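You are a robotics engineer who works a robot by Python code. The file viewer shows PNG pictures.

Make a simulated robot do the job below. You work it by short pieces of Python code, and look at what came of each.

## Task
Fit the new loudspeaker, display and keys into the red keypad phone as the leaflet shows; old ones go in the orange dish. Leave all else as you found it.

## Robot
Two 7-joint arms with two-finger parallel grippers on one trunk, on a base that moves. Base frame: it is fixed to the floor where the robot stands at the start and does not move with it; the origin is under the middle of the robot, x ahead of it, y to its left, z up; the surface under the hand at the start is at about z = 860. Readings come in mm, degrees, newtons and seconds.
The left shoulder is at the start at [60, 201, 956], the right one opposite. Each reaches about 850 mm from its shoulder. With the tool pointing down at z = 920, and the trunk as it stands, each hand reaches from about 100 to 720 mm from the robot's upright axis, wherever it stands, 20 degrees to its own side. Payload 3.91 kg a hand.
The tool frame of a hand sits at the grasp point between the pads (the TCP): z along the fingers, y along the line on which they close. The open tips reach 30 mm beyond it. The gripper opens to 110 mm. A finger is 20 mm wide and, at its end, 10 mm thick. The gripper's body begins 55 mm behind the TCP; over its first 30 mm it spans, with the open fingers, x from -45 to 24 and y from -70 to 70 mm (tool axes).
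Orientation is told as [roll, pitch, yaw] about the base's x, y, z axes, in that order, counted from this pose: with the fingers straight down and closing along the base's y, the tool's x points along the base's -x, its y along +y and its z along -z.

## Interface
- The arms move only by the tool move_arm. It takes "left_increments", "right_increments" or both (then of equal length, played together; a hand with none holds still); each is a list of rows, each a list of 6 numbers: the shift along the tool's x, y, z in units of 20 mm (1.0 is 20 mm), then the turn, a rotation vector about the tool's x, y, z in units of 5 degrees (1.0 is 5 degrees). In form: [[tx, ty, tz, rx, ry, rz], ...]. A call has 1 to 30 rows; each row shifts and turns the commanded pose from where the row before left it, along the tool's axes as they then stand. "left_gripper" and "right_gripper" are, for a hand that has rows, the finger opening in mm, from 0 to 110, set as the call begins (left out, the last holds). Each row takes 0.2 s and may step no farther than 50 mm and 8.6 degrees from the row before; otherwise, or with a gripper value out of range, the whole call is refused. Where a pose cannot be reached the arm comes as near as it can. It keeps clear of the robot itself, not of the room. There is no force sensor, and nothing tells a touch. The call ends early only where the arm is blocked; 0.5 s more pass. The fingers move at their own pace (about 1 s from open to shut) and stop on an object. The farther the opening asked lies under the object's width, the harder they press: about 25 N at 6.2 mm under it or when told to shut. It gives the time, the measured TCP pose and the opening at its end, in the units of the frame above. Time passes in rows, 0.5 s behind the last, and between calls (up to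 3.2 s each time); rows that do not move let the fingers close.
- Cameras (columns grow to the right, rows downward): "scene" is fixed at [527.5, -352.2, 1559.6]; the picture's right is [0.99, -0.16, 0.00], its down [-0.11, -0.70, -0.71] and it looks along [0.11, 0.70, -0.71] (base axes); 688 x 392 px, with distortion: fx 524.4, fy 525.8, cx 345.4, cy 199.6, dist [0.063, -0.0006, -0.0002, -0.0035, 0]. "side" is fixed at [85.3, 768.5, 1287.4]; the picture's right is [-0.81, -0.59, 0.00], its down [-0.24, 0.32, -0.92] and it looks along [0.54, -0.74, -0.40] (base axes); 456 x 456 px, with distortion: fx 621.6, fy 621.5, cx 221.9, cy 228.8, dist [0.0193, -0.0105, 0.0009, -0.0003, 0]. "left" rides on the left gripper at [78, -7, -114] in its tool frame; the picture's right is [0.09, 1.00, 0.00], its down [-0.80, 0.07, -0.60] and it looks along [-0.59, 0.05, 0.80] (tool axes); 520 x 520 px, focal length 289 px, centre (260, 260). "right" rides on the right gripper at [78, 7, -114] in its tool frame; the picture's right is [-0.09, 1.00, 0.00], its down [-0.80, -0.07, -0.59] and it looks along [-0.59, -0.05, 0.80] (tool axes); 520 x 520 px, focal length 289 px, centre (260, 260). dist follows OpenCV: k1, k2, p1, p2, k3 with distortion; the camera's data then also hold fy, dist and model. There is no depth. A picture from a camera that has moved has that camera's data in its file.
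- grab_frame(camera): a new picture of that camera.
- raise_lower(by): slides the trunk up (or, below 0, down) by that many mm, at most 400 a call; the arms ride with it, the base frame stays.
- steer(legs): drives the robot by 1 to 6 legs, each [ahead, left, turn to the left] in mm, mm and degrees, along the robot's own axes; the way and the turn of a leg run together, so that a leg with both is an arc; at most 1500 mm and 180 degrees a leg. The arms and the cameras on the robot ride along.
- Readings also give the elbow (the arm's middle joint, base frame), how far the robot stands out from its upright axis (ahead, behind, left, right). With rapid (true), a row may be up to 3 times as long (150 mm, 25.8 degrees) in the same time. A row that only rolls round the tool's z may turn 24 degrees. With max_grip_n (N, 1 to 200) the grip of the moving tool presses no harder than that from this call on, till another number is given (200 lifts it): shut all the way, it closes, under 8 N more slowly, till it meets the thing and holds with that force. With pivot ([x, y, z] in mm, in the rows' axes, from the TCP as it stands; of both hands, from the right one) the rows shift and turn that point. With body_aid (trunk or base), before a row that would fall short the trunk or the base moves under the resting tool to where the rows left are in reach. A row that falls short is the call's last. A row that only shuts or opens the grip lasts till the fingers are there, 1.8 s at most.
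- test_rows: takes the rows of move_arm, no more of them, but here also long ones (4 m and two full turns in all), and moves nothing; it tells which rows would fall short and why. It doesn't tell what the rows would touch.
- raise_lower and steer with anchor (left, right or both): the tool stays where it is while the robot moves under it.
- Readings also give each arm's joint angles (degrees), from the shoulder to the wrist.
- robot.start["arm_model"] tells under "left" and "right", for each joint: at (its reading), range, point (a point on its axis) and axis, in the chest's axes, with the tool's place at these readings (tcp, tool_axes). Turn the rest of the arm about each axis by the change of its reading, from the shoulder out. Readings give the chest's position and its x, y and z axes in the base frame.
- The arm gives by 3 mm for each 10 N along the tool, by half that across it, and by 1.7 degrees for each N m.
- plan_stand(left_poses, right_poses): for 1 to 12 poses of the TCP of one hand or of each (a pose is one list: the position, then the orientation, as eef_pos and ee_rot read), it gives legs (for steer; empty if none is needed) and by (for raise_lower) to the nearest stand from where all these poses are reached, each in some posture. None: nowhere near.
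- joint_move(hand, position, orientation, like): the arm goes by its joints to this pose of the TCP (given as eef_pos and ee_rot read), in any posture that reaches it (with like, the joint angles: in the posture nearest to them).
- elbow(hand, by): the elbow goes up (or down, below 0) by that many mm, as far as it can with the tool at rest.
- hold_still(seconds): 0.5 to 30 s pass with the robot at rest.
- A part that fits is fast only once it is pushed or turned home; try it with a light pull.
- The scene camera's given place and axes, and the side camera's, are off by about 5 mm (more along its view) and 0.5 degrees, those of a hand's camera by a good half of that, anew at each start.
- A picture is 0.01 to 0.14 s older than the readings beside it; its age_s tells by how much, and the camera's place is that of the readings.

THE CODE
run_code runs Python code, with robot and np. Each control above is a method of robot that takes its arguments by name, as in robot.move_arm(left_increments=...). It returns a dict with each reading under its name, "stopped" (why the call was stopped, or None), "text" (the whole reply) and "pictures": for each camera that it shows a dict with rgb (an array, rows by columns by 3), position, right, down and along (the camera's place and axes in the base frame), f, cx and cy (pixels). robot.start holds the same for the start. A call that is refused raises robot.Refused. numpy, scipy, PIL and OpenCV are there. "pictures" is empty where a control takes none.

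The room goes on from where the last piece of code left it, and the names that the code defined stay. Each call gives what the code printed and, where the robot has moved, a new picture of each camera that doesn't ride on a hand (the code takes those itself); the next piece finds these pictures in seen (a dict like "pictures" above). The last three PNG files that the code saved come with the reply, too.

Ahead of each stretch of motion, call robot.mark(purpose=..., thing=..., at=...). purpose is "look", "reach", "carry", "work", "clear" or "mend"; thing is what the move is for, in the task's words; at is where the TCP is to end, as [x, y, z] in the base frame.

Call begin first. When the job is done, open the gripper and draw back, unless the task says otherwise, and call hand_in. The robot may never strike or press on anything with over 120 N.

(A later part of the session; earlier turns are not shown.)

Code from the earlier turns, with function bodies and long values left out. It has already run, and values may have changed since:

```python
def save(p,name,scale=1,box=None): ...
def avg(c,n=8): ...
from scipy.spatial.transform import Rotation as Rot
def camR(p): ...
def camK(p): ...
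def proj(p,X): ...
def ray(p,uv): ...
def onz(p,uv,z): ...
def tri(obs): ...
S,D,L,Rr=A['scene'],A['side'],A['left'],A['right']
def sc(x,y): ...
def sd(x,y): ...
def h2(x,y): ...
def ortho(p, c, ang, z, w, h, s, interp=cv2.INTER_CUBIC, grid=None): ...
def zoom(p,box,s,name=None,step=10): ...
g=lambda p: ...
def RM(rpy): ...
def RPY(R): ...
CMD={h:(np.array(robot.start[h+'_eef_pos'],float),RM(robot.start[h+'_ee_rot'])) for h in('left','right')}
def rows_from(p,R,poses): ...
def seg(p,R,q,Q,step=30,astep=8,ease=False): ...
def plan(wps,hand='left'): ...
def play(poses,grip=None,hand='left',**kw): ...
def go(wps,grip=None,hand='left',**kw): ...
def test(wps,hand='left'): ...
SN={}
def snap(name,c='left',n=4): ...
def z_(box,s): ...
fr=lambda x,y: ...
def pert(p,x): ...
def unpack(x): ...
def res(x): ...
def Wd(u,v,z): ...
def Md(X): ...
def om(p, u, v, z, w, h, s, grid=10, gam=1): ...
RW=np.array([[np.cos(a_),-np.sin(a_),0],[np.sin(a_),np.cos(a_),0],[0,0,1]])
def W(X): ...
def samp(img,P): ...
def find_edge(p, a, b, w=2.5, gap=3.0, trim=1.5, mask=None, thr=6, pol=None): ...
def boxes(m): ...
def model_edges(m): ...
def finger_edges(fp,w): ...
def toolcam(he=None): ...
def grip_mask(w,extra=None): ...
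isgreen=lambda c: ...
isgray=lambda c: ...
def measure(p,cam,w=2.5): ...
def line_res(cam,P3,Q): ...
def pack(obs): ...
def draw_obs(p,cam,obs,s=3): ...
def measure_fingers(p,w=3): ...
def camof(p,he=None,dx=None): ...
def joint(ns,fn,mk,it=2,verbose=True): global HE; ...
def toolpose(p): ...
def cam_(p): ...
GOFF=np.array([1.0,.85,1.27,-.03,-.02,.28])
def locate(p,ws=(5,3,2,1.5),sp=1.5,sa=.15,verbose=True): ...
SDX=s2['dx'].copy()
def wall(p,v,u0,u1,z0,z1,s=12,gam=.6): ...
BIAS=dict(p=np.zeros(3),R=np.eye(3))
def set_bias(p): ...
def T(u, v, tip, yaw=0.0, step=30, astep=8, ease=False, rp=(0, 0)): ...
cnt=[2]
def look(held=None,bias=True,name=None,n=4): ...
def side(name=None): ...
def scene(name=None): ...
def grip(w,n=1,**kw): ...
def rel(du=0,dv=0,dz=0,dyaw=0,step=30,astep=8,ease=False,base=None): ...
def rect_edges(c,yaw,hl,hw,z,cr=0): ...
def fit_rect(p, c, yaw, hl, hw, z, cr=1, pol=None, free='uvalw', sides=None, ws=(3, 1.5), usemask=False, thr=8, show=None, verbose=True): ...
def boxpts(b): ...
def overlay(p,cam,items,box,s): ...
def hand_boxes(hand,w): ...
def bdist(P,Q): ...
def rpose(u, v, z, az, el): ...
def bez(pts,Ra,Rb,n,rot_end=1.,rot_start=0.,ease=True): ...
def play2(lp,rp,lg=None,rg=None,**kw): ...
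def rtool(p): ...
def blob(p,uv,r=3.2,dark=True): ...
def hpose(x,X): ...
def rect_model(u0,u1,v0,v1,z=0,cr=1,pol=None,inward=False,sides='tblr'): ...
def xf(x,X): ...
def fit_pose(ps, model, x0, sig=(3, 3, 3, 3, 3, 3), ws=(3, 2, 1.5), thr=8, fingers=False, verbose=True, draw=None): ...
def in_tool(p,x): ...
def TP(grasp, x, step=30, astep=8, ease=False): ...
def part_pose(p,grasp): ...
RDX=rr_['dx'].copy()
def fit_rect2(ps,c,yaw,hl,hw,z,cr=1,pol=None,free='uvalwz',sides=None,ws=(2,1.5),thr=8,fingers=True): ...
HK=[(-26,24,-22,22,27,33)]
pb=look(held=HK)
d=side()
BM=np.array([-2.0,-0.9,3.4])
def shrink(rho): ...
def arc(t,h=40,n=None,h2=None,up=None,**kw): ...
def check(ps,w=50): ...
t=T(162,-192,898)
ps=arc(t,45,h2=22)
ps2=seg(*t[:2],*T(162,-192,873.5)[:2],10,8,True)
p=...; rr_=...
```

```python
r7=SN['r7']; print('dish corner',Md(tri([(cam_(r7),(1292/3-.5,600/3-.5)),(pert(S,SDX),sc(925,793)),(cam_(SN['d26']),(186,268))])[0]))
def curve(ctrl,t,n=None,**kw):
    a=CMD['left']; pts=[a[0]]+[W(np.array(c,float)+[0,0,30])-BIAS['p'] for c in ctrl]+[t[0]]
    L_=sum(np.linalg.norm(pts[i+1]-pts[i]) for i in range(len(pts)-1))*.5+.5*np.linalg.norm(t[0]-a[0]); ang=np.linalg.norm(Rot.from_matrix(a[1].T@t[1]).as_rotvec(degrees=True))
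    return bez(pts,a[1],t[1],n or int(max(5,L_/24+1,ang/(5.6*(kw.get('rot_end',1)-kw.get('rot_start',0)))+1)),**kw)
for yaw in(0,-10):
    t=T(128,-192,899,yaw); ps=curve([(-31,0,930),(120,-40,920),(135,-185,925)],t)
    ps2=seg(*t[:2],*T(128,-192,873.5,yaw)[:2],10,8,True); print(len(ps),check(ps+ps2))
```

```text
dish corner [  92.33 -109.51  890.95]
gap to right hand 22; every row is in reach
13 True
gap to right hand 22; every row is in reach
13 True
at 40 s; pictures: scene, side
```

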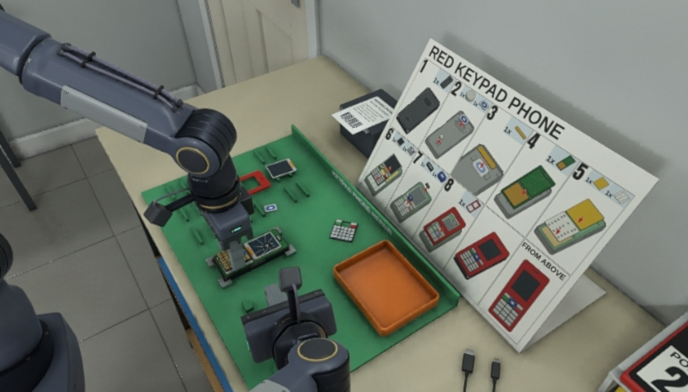

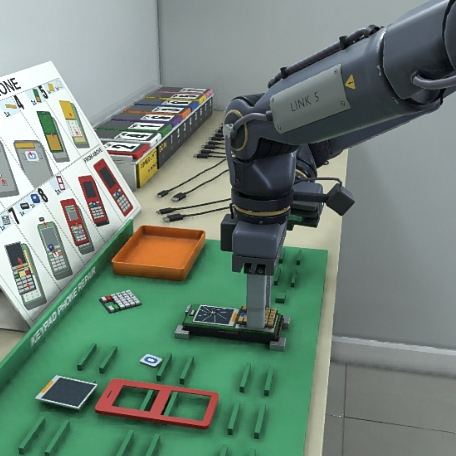

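```python
t=T(129,-192,873.5,-4); ps=curve([(-31,0,930),(120,-30,915),(132,-190,935),(129,-192,915)],t,16)
print(np.array([Md(q+BIAS['p'])-[0,0,30] for q,R in ps]).round().T)
if check(ps):
    robot.mark(purpose='carry',thing='old keys: into the orange dish',at=[float(x) for x in W([129,-192,903])])
    play(ps); p=snap('dish1'); rr_=snap('r10','right',8); rr_['dx']=RDX.copy()
    save(g(p),'a.png',2.5,(0,0,520,330)); zoom(g(rr_),(165,85,350,195),9,'b.png')
```

```text
[[ -30.  -24.  -12.    6.   29.   54.   77.   97.  112.  121.  126.  128.  129.  129.  129.  129.]
 [  -1.   -2.   -6.  -15.  -30.  -51.  -77. -105. -132. -155. -172. -183. -189. -191. -192. -192.]
 [ 897.  903.  909.  914.  918.  920.  922.  922.  920.  917.  912.  904.  896.  887.  879.  874.]]
gap to right hand 22; every row is in reach
t 43.8 pos [657.1, 99.6, 902.2] rot [-0.3, 0.0, 20.6] w 37.3 err [ 0.05 -2.94  2.18]
at 44 s; pictures: scene, side, a.png, b.png
```

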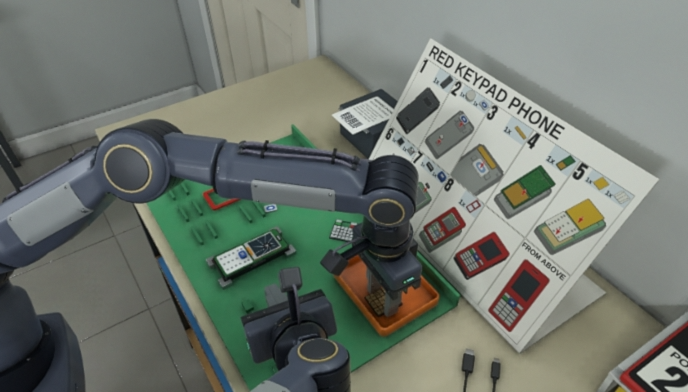

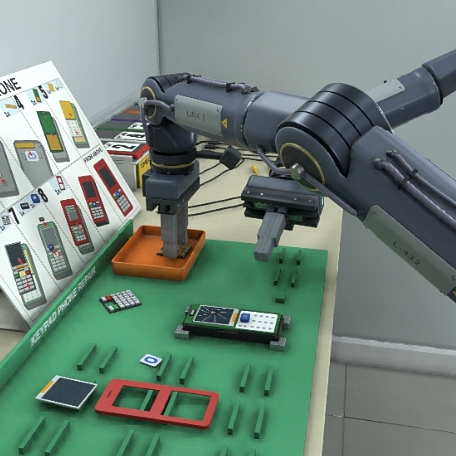

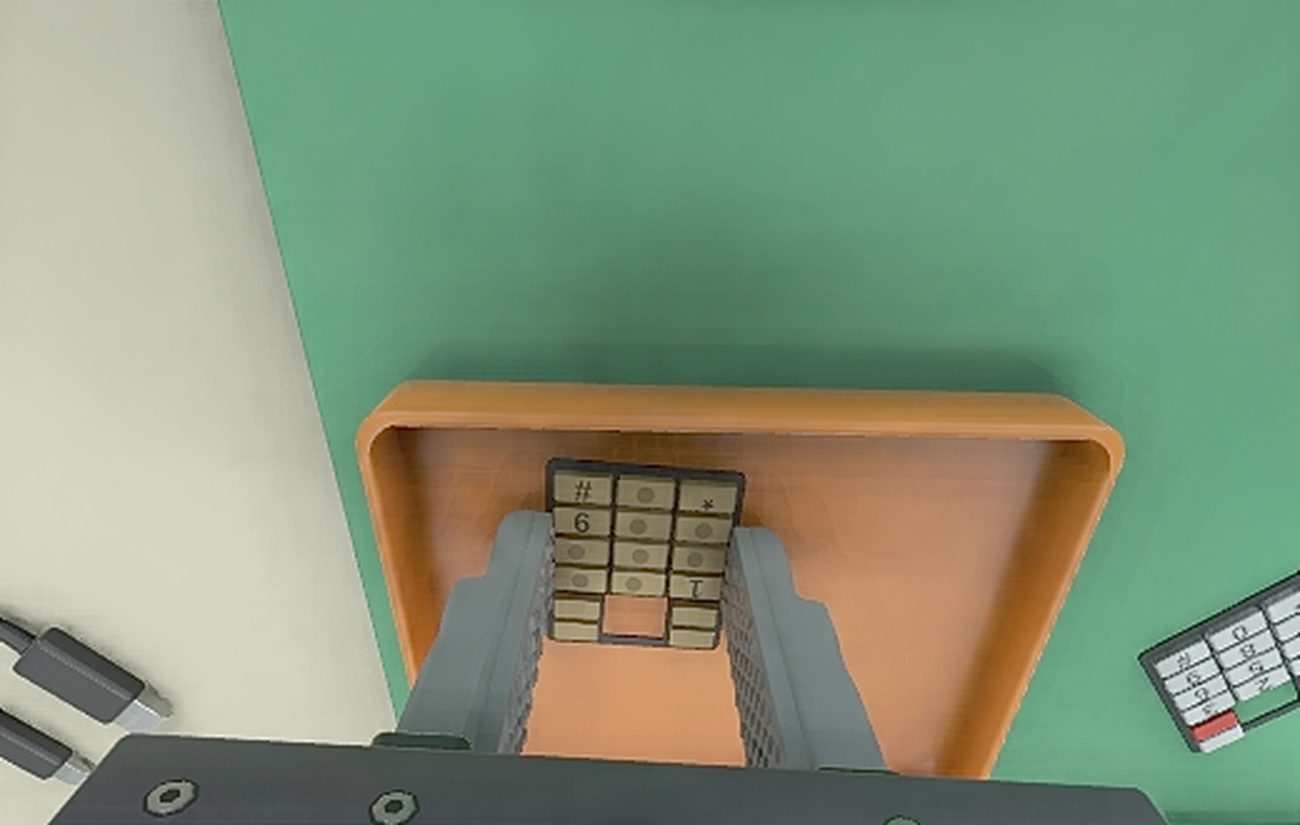

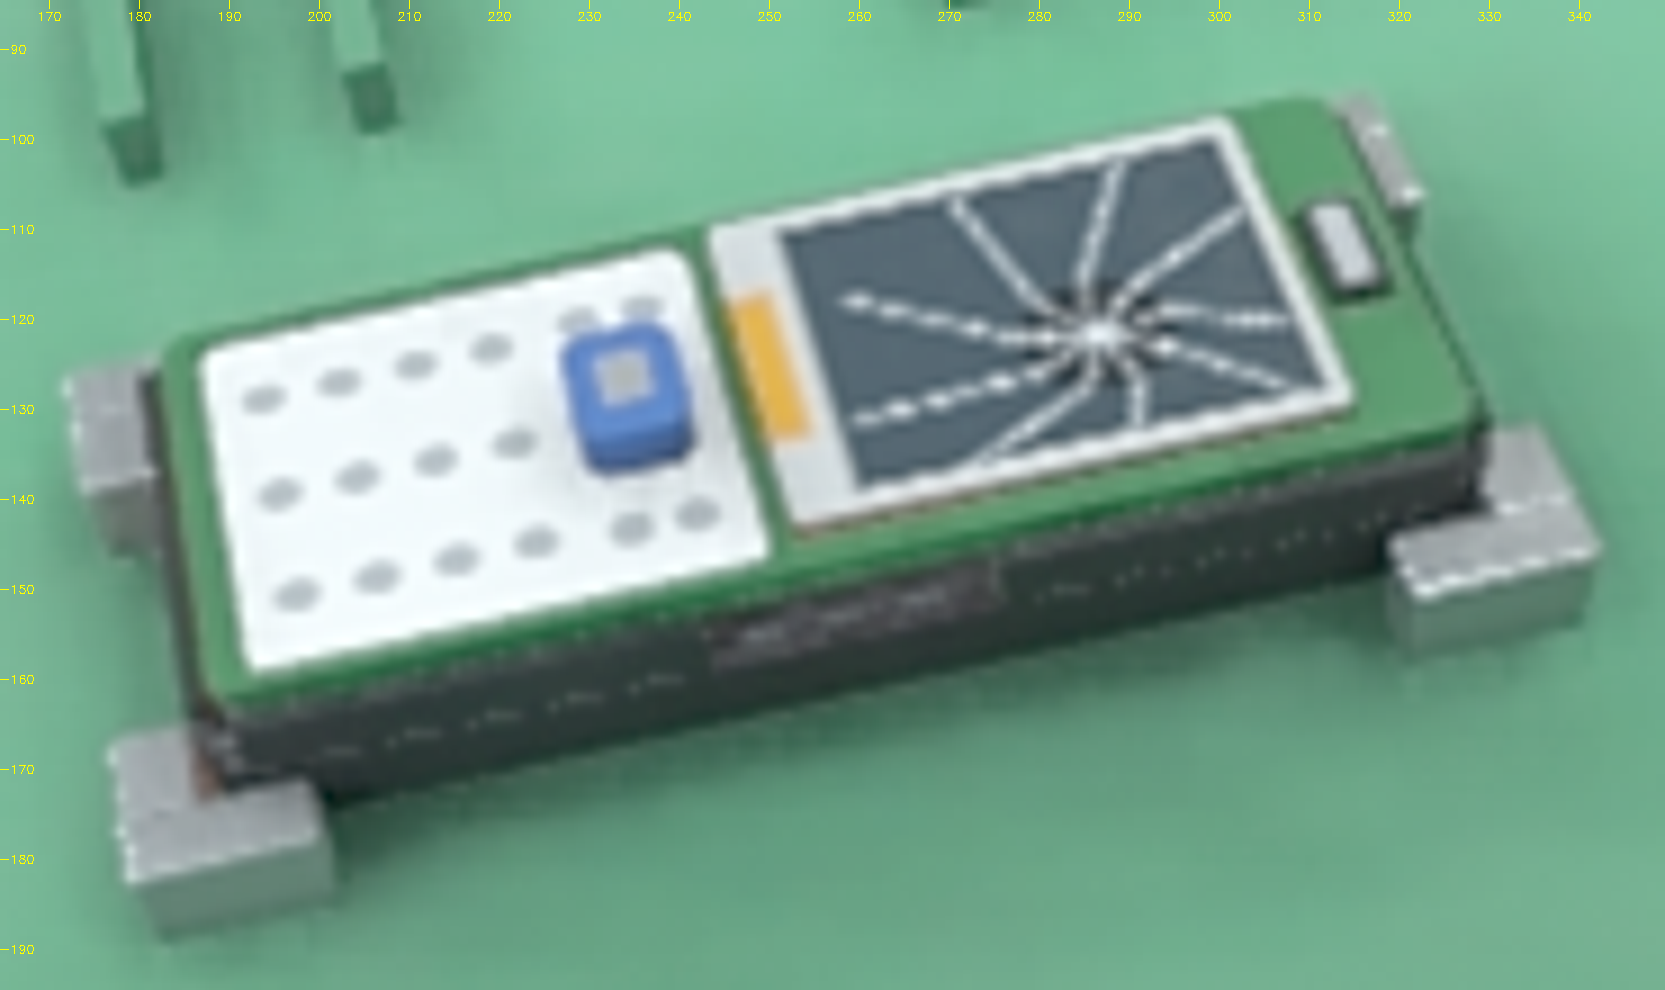

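```python
robot.mark(purpose='clear',thing='old keys',at=[float(x) for x in W([129,-192,935])])
a=CMD['left']; play([a,a,(a[0]+[0,0,8],a[1])],grip=46)
shrink(0)
t=T(21.8,0,894); ps=curve([(129,-192,935),(125,-60,925),(22,0,925)],t,14)
if check(ps):
    robot.mark(purpose='reach',thing='old display',at=[float(x) for x in W([21.8,0,916])])
    play(ps); p=look(n=8)
    save(om(camof(p),10,0,886.6,70,110,12,5,.7),'a.png')
for n in('r1','r2','r3','r10'): locate(SN[n],(2,1.5),2.5,.3,False)
for n in('l21','l22'): locate(SN[n],verbose=False)
print('new display'); WH=(-.6,-.3,-.6)
fit_rect2([SN['r1'],SN['r2'],SN['r3'],SN['l0'],SN['l1'],SN['d26']],(141.5,166),-7.5,21.07,17.85,876.6,1,(.6,.6,.6),'uvaz',ws=(3,2,1.5))
save(np.hstack([om(cam_(SN[n]),142,166,876.6,70,75,8,5,.7) for n in('r2','l0','d26')]),'b.png')
save(np.vstack([zoom(g(SN['r2']),(405,60,495,125),12),zoom(g(SN['r10']),(240,115,330,155),12)]),'c.png')
```

```text
t 45.0 pos [657.2, 101.4, 911.2] rot [-0.3, 0.0, 20.6] w 46.4 err [ 0.15 -1.14  3.18]
gap to right hand 27; every row is in reach
t 48.2 pos [477.9, 232.2, 921.5] rot [-0.1, -0.4, 24.6] w 46.4 err [-3.19 -2.34  0.9 ]
l31 TCP u,v,z [ 20.04  -0.28 923.3 ] tip z 893.30 rpy [-0.08 -0.32  0.32] sd [0.07 0.06 0.08] n 356 med 0.18 vs reading [ 0.1  -0.33  1.8 ]
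  bias [-3.76 -1.18  2.7 ] [ 0.01 -0.1  -0.18]
new display
rect {'u': 142.65, 'v': 164.37, 'a': -6.21, 'l': 21.07, 'w': 17.85, 'z': 877.55} [(93, 0.17), (106, 0.15), (107, 0.13), (26, 0.17), (3, 0.11), (78, 0.08)]
at 48 s; pictures: scene, side, a.png, b.png, c.png
```

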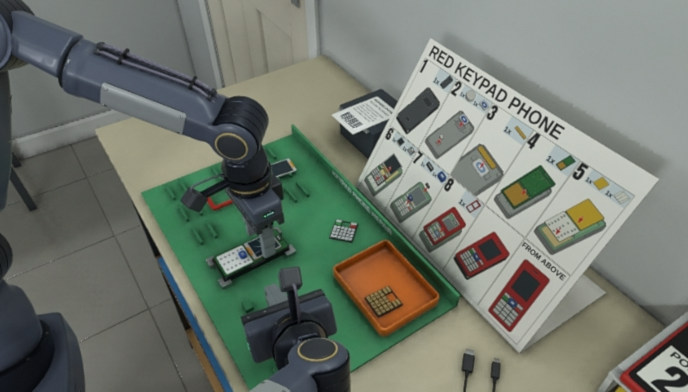

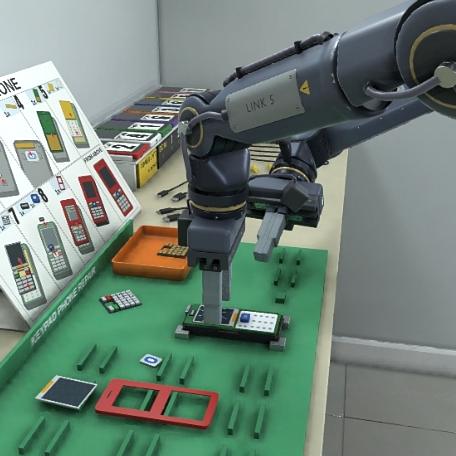

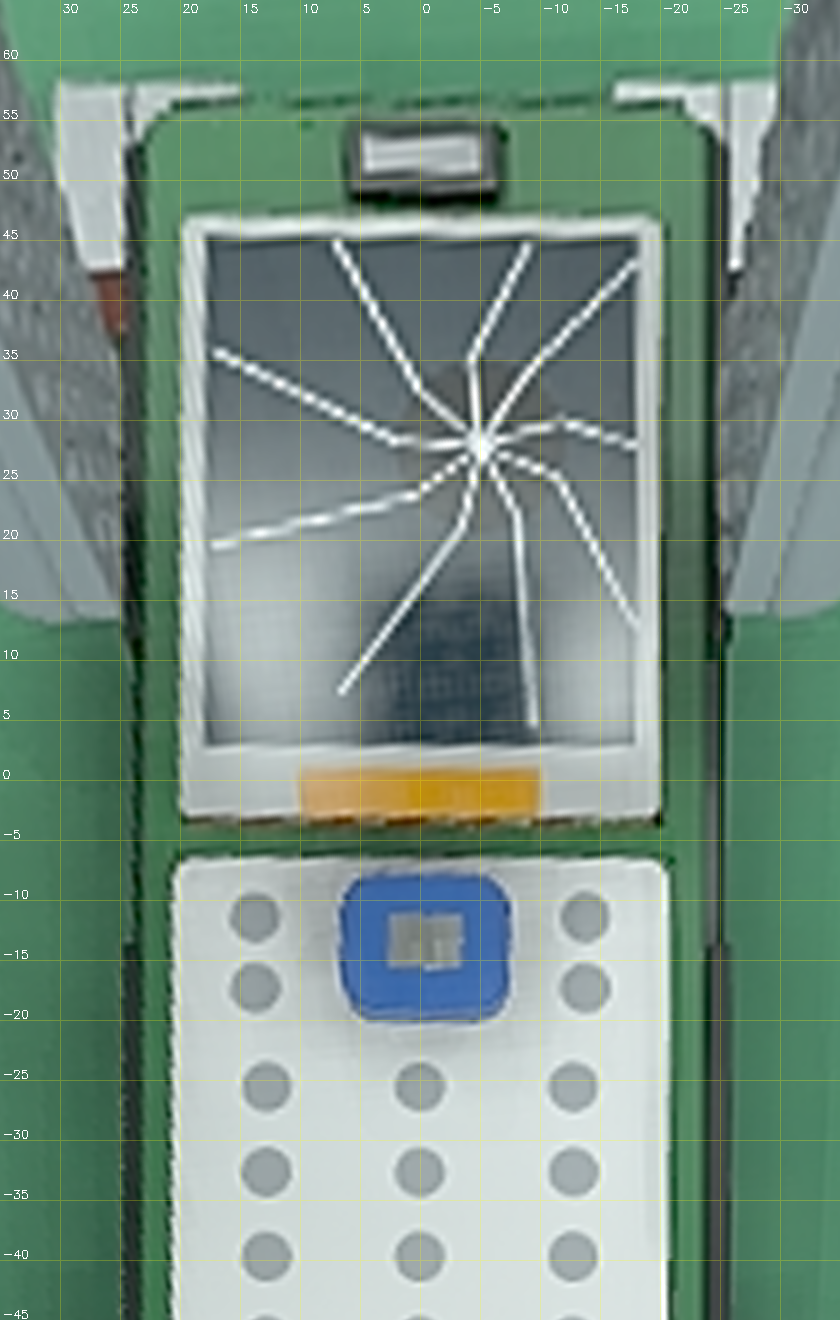

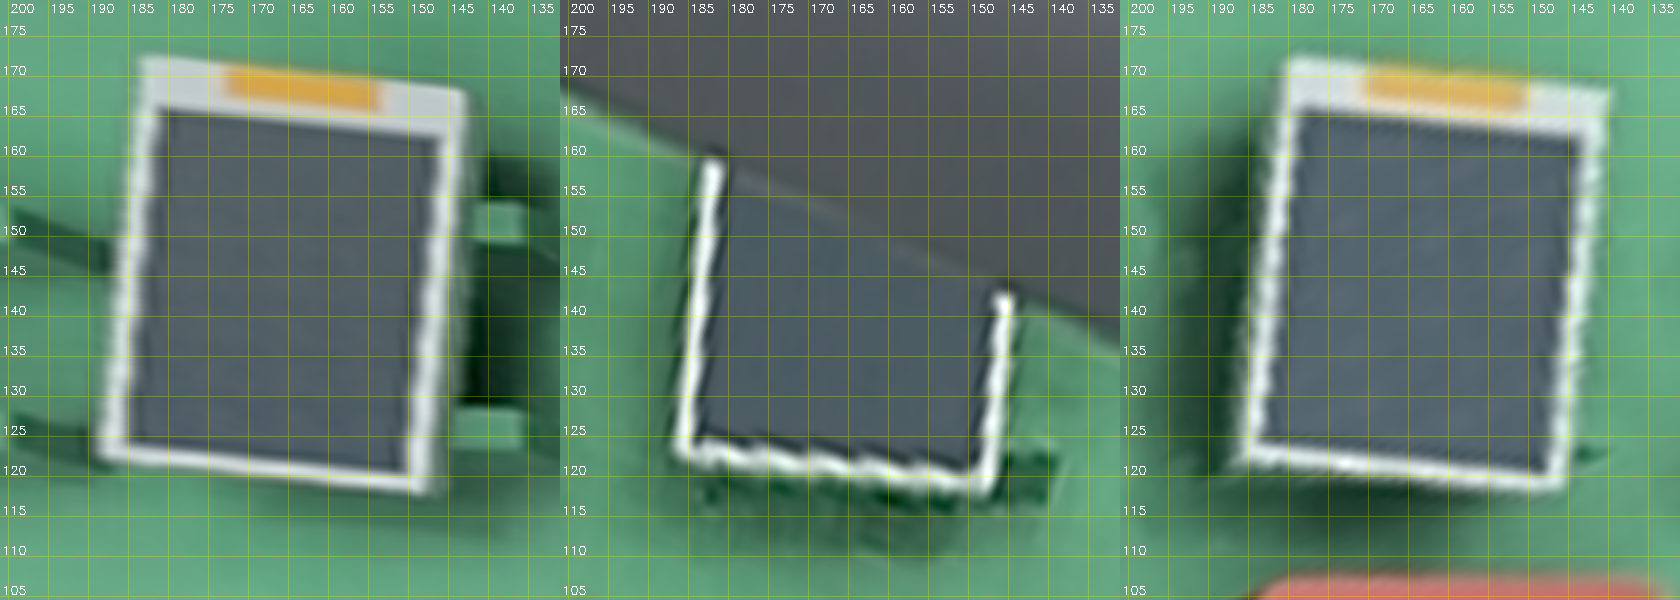

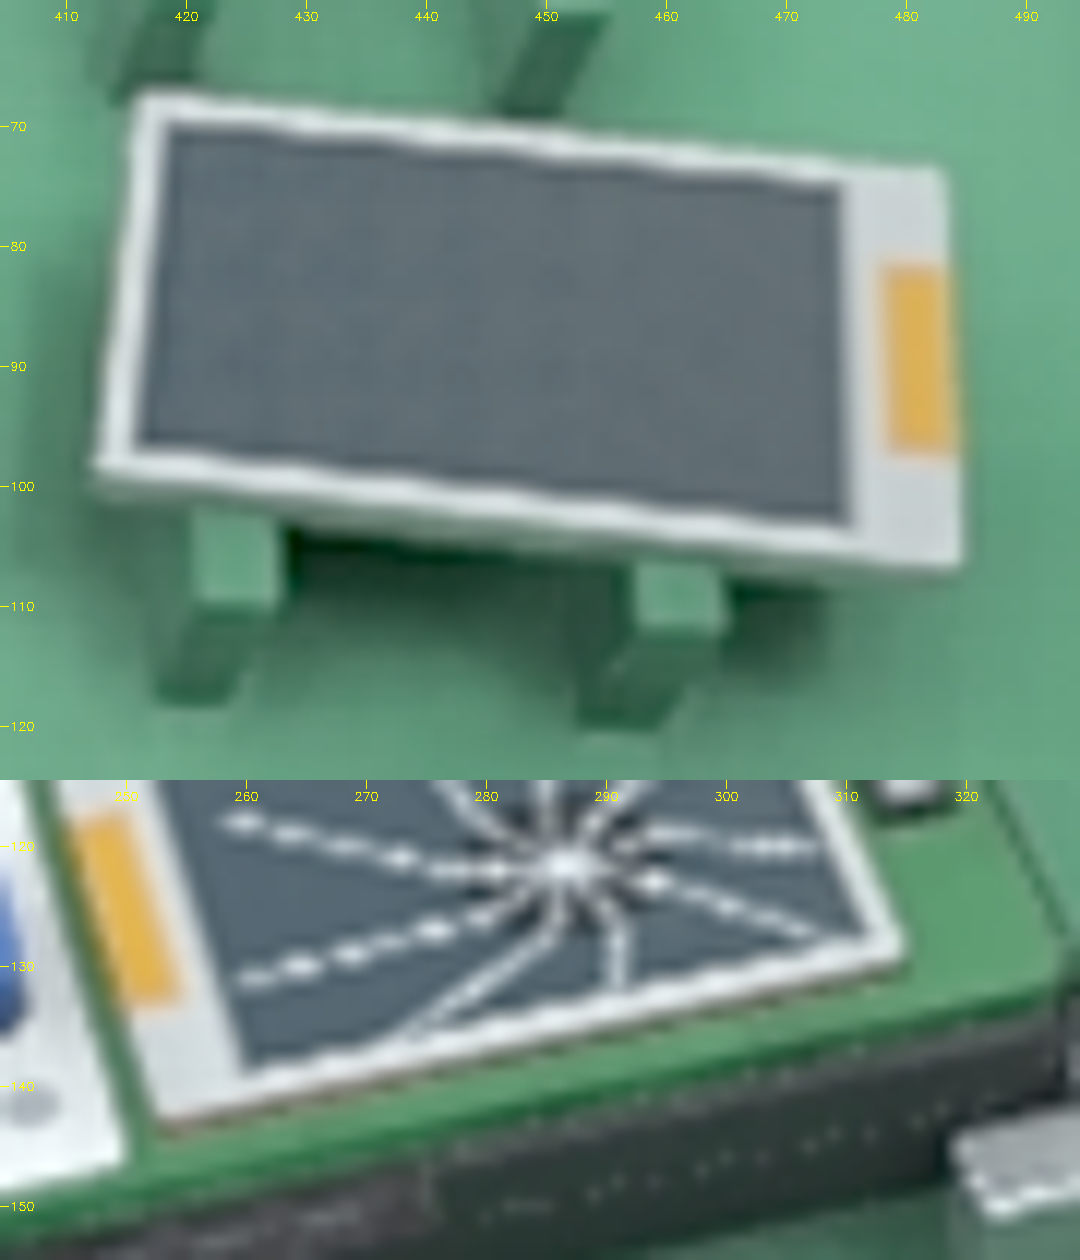

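```python
r10=SN['r10']; c=camof(p); c2=cam_(r10); DM=[]
for u,v in[(-11.6,13.7),(-17.4,13.7),(-11.6,-13.8),(-17.4,-13.8),(-25.6,12.8),(-25.6,0),(-25.6,-12.8),(-32.7,12.8),(-32.7,0),(-32.7,-12.8),(-39.8,12.8),(-39.8,0),(-39.8,-12.8),(-47,12.8),(-47,0),(-47,-12.8)]:
    a=blob(p,proj(c,W([u,v,886.6])),5.2); X=onz(c,a,884.6)
    b=blob(r10,proj(c2,X),2.8); X,e=tri([(c,a),(c2,b)]); DM.append(Md(X)); print(Md(X),e)
DM=np.array(DM); print(np.median(DM[:,2]))
print('screen'); fit_rect2([p,r10],(23.8,0),0,21.07,17.85,886.7,1,(.6,.6,.6),'uvaz')
print('dome'); fit_rect2([p,r10],(-29.6,0),0,22.8,20.8,884.6,2,(-.7,-.3,-.6),'uvalwz')
print('nav'); fit_rect2([p,r10],(-14.6,-.3),0,6,7,888.6,3,(.9,.4,0),'uvalwz',sides=['tblr','tbl'])
```

```text
[-10.28  14.22 881.26] [array([-0.1, -1.3]), array([ 0.6, -0.5])]
[-16.    14.39 880.92] [array([-0. , -0.6]), array([ 0.3, -0.2])]
[-10.68 -13.67 884.53] [array([0., 0.]), array([-0.,  0.])]
[-16.59 -13.72 884.65] [array([0. , 0.3]), array([-0.2,  0.1])]
[-25.01  13.08 884.46] [array([0. , 0.1]), array([-0.1,  0. ])]
[-24.69   0.19 884.3 ] [array([0. , 0.4]), array([-0.2,  0.1])]
[-24.99 -12.8  884.41] [array([0. , 0.1]), array([-0.1,  0. ])]
[-32.18  13.14 884.37] [array([0. , 0.2]), array([-0.1,  0. ])]
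[-32.19   0.15 884.37] [array([0. , 0.2]), array([-0.1,  0. ])]
[-32.2  -12.84 884.4 ] [array([0. , 0.2]), array([-0.1,  0. ])]
[-39.34  13.13 884.3 ] [array([0. , 0.2]), array([-0.1,  0. ])]
[-39.34   0.17 884.33] [array([0. , 0.2]), array([-0.1,  0. ])]
[-39.35 -12.8  884.37] [array([0. , 0.2]), array([-0.1,  0. ])]
[-46.53  13.16 884.27] [array([0. , 0.1]), array([-0.1,  0. ])]
[-46.57   0.17 884.34] [array([0. , 0.2]), array([-0.1,  0. ])]
[-46.59 -12.8  884.37] [array([0. , 0.2]), array([-0.1,  0. ])]
884.3658154677094
screen
rect {'u': 23.99, 'v': 0.01, 'a': -0.14, 'l': 21.07, 'w': 17.85, 'z': 886.8} [(156, 0.23), (101, 0.19)]
dome
rect {'u': -28.65, 'v': 0.09, 'a': -0.15, 'l': 22.98, 'w': 20.98, 'z': 884.48} [(231, 0.15), (109, 0.11)]
nav
rect {'u': -14.76, 'v': -0.48, 'a': -0.75, 'l': 6.08, 'w': 6.98, 'z': 889.01} [(35, 0.18), (10, 0.13)]
at 48 s; pictures: none, as the robot has not moved
```

```python
def settle(u,v,tip,yaw=0,tol=(1.,.6,.35),atol=.5,maxn=3,held=None,first_rho=.6,step=4,grip_=None,rp=(0,0)):
    # go to a pose, measure it, and trim only if it is out of tolerance
    for i in range(maxn):
        shrink(first_rho if i==0 else .85)
        go([T(u,v,tip,yaw,step,rp=rp)],grip=grip_); p=look(held=held); m,e=p['m']
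        if (abs(m-[u,v,tip+30])<=tol).all() and abs((e[2]-yaw+180)%360-180)<atol: return p,True
    return p,False
p,ok=settle(22,0,885.5,-.1,tol=(1.5,.7,.35),grip_=45)
if ok:
    grip(0,max_grip_n=12); pa=look(bias=False); save(om(camof(pa),10,0,886.8,70,110,10,5,.7),'a.png')
```

```text
t 49.6 pos [480.0, 233.1, 915.2] rot [0.2, 0.2, 24.2] w 45.5 err [-2.17 -2.1   2.68]
l32 TCP u,v,z [ 22.56  -0.16 916.31] tip z 886.31 rpy [ 0.16  0.3  -0.02] sd [0.06 0.06 0.08] n 357 med 0.18 vs reading [ 0.34 -0.18  1.11]
  bias [-2.5  -1.22  3.79] [ 0.17  0.19 -0.1 ]
t 50.2 pos [479.5, 233.2, 914.0] rot [-0.1, -0.1, 24.3] w 45.5 err [-2.04 -1.85  2.23]
l33 TCP u,v,z [ 21.48  -0.18 915.72] tip z 885.72 rpy [-0.11 -0.03 -0.02] sd [0.05 0.05 0.08] n 358 med 0.18 vs reading [-0.33 -0.5   1.72]
  bias [-2.95 -1.36  3.95] [ 0.06  0.17 -0.02]
t 51.5 pos [479.6, 233.5, 914.1] rot [-0.4, -0.4, 23.9] w 39.2 err [-1.94 -1.55  2.33]
l34 TCP u,v,z [ 21.34   0.43 915.88] tip z 885.88 rpy [-0.39 -0.24 -0.38] sd [0.06 0.06 0.08] n 362 med 0.18 vs reading [-0.68 -0.12  1.78]
at 52 s; pictures: scene, side, a.png
```

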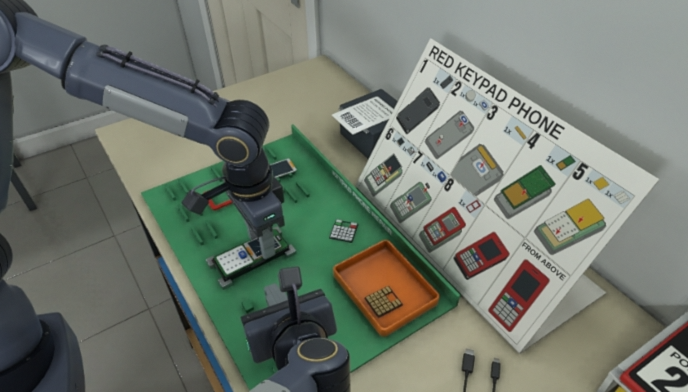

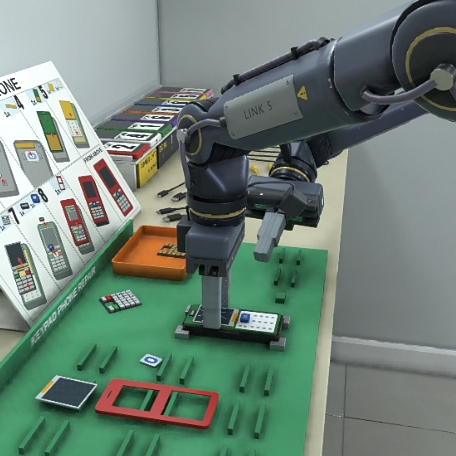

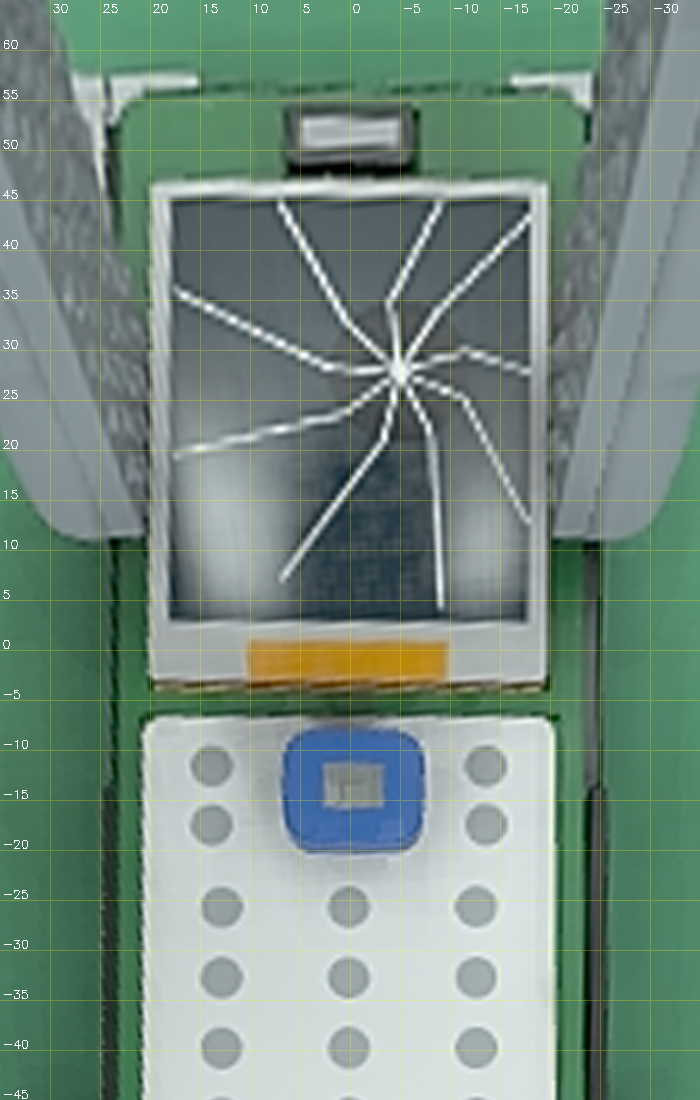

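```python
robot.mark(purpose='work',thing='old display: lift it out',at=[float(x) for x in W([22,0,922])])
go([rel(dz=6,step=1.5)])
def right(name=None):
    q=snap(name or 'r_%d'%cnt[0],'right',6); q['dx']=RDX.copy(); locate(q,(3,2,1.5),2.5,.3,False); return q
HD=[(-27,27,-21,21,28,33)]
pb=look(held=HD); d=side(); rr_=right()
save(om(camof(pb),10,0,886.8,70,110,9,5,.7),'a.png'); zoom(g(rr_),(165,75,350,195),9,'b.png')
```

```text
t 52.6 pos [479.3, 233.6, 917.7] rot [-0.4, -0.4, 23.9] w 39.2 err [-2.24 -1.45 -0.07]
l35 TCP u,v,z [ 21.84  -0.16 921.  ] tip z 891.00 rpy [-0.36 -0.22 -0.38] sd [0.06 0.06 0.08] n 361 med 0.18 vs reading [ 0.06 -0.93  3.3 ]
  bias [-2.58 -1.34  3.23] [-0.19 -0.03 -0.38]
at 53 s; pictures: scene, side, a.png, b.png
```

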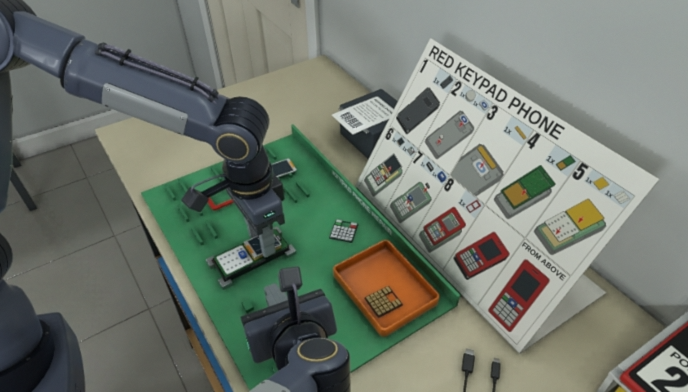

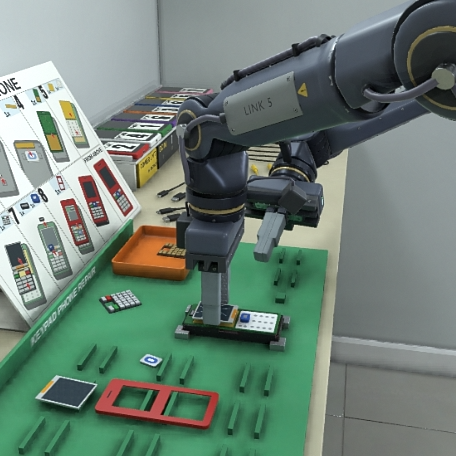

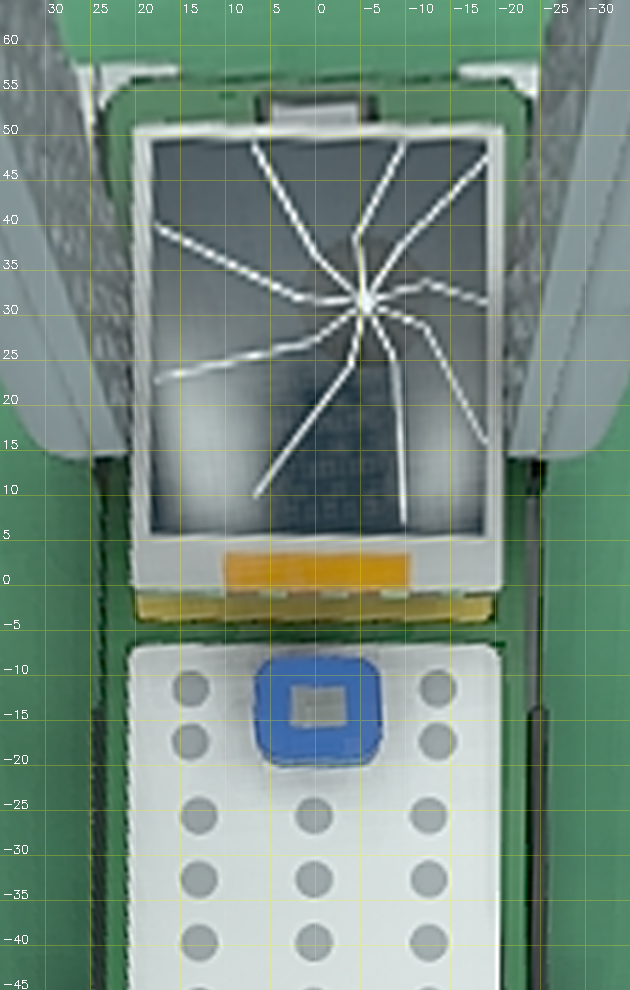

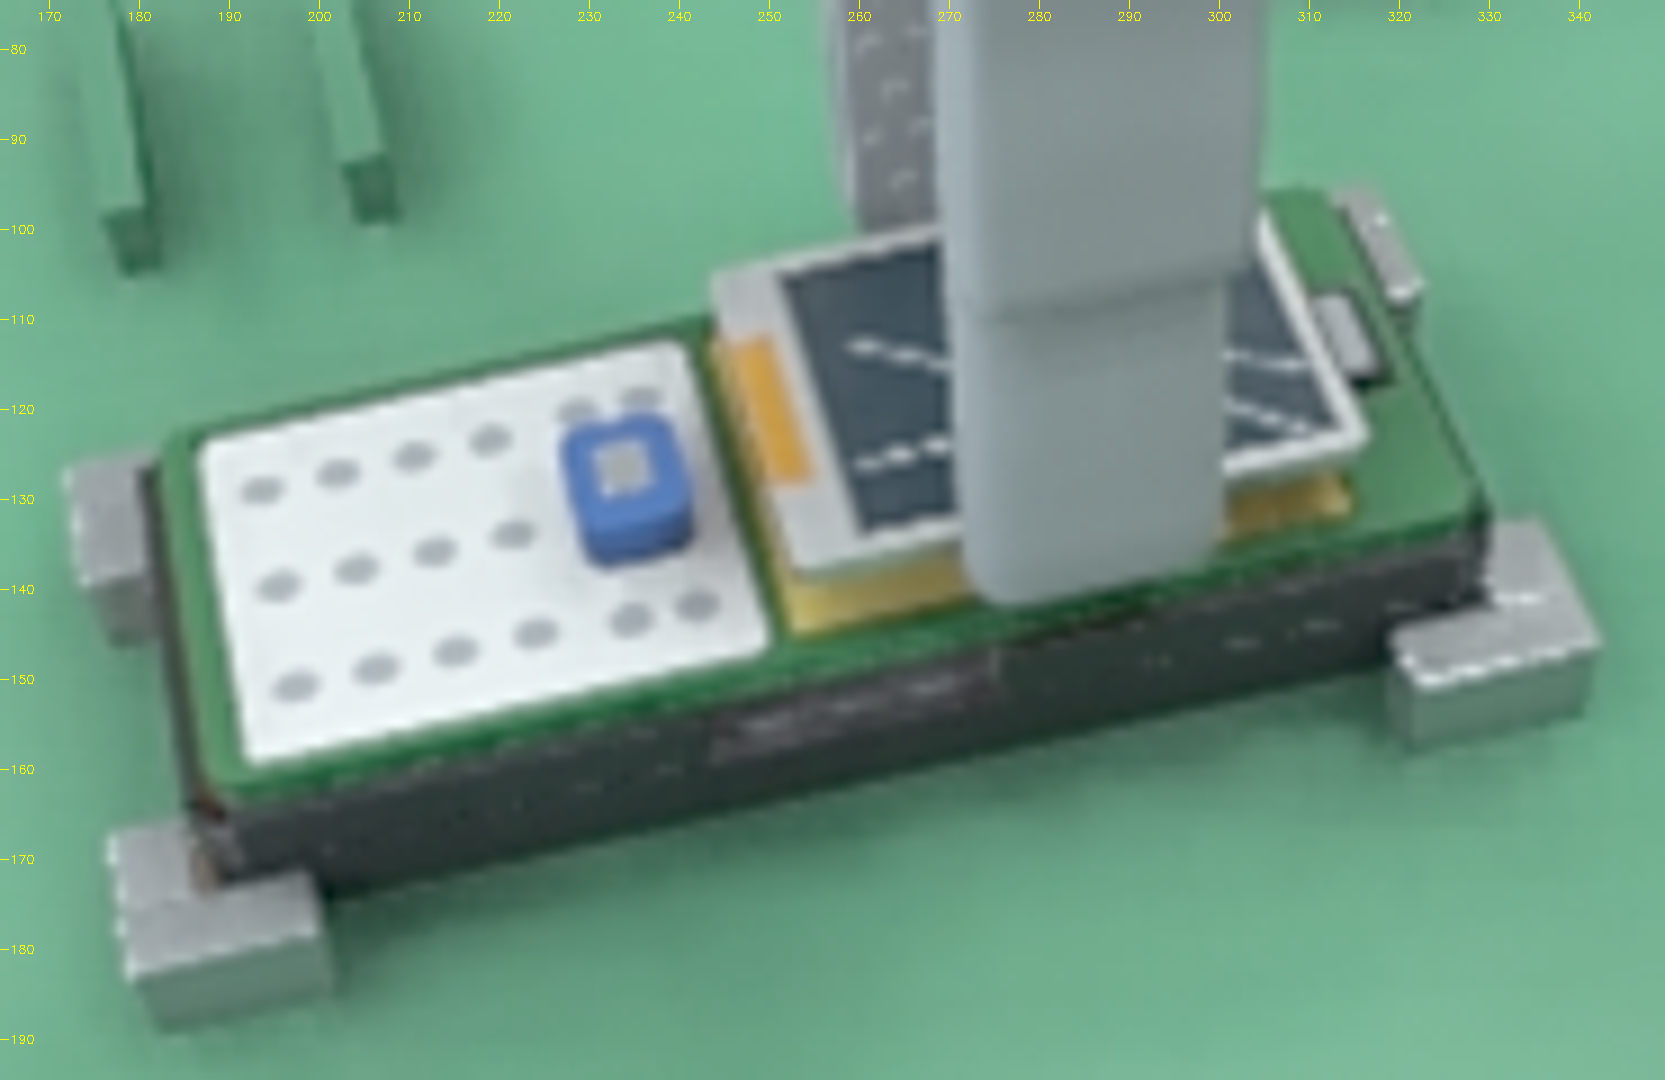

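```python
shrink(0)
s=scene(); print('keys in dish',[Md(onz(cam_(s),uv,873)) for uv in((365,298),(389,287),(403,304),(379,316))])
t=T(162,-149,873.5,0); ps=curve([(22,0,930),(110,-30,915),(162,-147,930),(162,-149,912)],t,14)
print(np.array([Md(q+BIAS['p'])-[0,0,30] for q,R in ps]).round().T)
if check(ps):
    robot.mark(purpose='carry',thing='old display: into the orange dish',at=[float(x) for x in W([162,-149,903.5])])
    play(ps); p=snap('dish2'); rr_=right('r_noDisp')
    save(g(p),'a.png',2.5,(0,0,520,330)); zoom(g(rr_),(165,85,350,195),9,'b.png')
```

```text
keys in dish [array([ 110.21, -174.  ,  873.  ]), array([ 153.82, -178.06,  873.  ]), array([ 152.82, -215.43,  873.  ]), array([ 109.4 , -212.26,  873.  ])]
[[  23.   28.   38.   55.   76.   98.  120.  137.  149.  157.  160.  162.  162.  162.]
 [  -0.   -2.   -8.  -19.  -36.  -59.  -83. -107. -126. -138. -145. -148. -149. -149.]
 [ 897.  904.  911.  916.  919.  920.  920.  917.  913.  906.  898.  888.  880.  874.]]
gap to right hand 57; every row is in reach
t 55.8 pos [670.3, 153.9, 901.8] rot [0.2, 0.0, 24.4] w 39.2 err [ 0.6  -1.39  1.7 ]
at 56 s; pictures: scene, side, a.png, b.png
```

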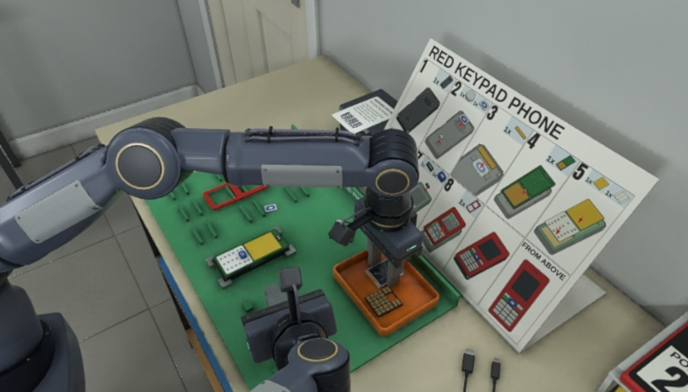

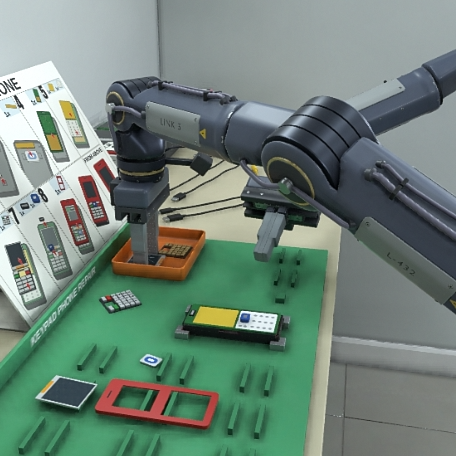

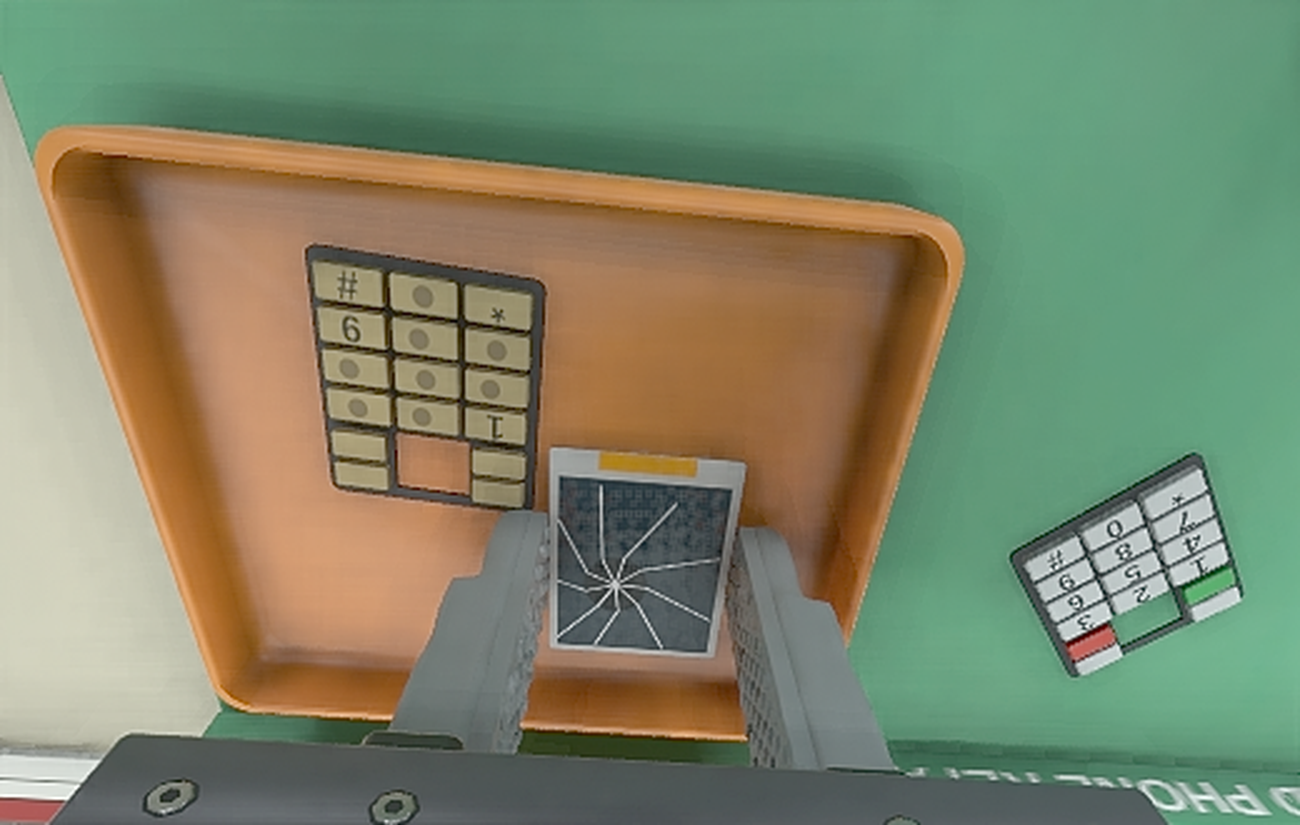

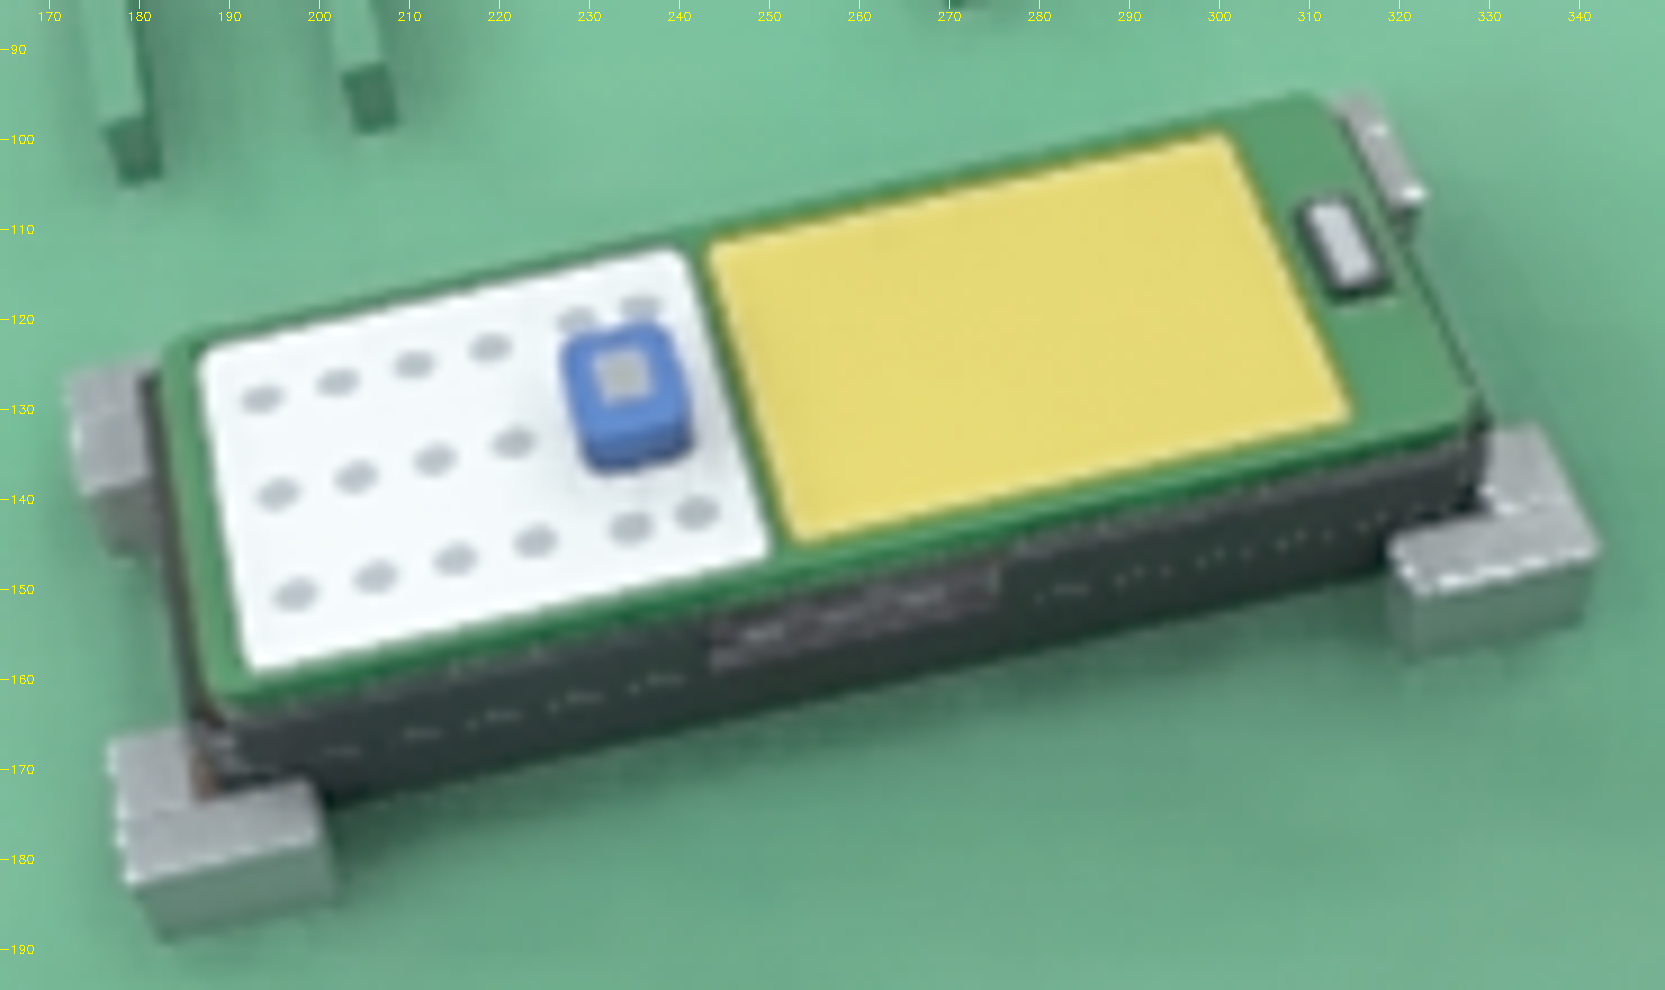

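```python
robot.mark(purpose='clear',thing='old display',at=[float(x) for x in W([162,-149,935])])
a=CMD['left']; play([a,a,(a[0]+[0,0,7],a[1]),(a[0]+[0,0,24],a[1])],grip=44)
shrink(0); BIAS['R']=RW@Rot.from_rotvec([0.03,.08,-.22],degrees=True).as_matrix()@RW.T; RBM=BIAS['R'].copy()
t=T(-14.7,0,893); ps=curve([(162,-149,925),(80,-50,925),(-14.7,0,922)],t,12)
if check(ps):
    robot.mark(purpose='reach',thing='blue centre key',at=[float(x) for x in W([-14.7,0,916.5])])
    play(ps,grip=24); p=look(n=8)
    save(om(camof(p),0,0,884.4,70,130,10,5,.7),'a.png')
```

```text
t 57.6 pos [668.9, 153.3, 926.5] rot [0.1, 0.3, 24.4] w 43.8 err [-0.8  -1.99  2.4 ]
gap to right hand 51; every row is in reach
t 60.3 pos [445.7, 218.8, 918.4] rot [0.2, -0.3, 24.4] w 24.2 err [-2.03 -0.93 -1.2 ]
l36 TCP u,v,z [-15.03   1.38 921.05] tip z 891.05 rpy [ 0.15 -0.2   0.19] sd [0.06 0.07 0.08] n 265 med 0.18 vs reading [-0.1   0.51  2.65]
  bias [-2.33  0.48  1.45] [ 0.18 -0.11 -0.03]
at 60 s; pictures: scene, side, a.png
```

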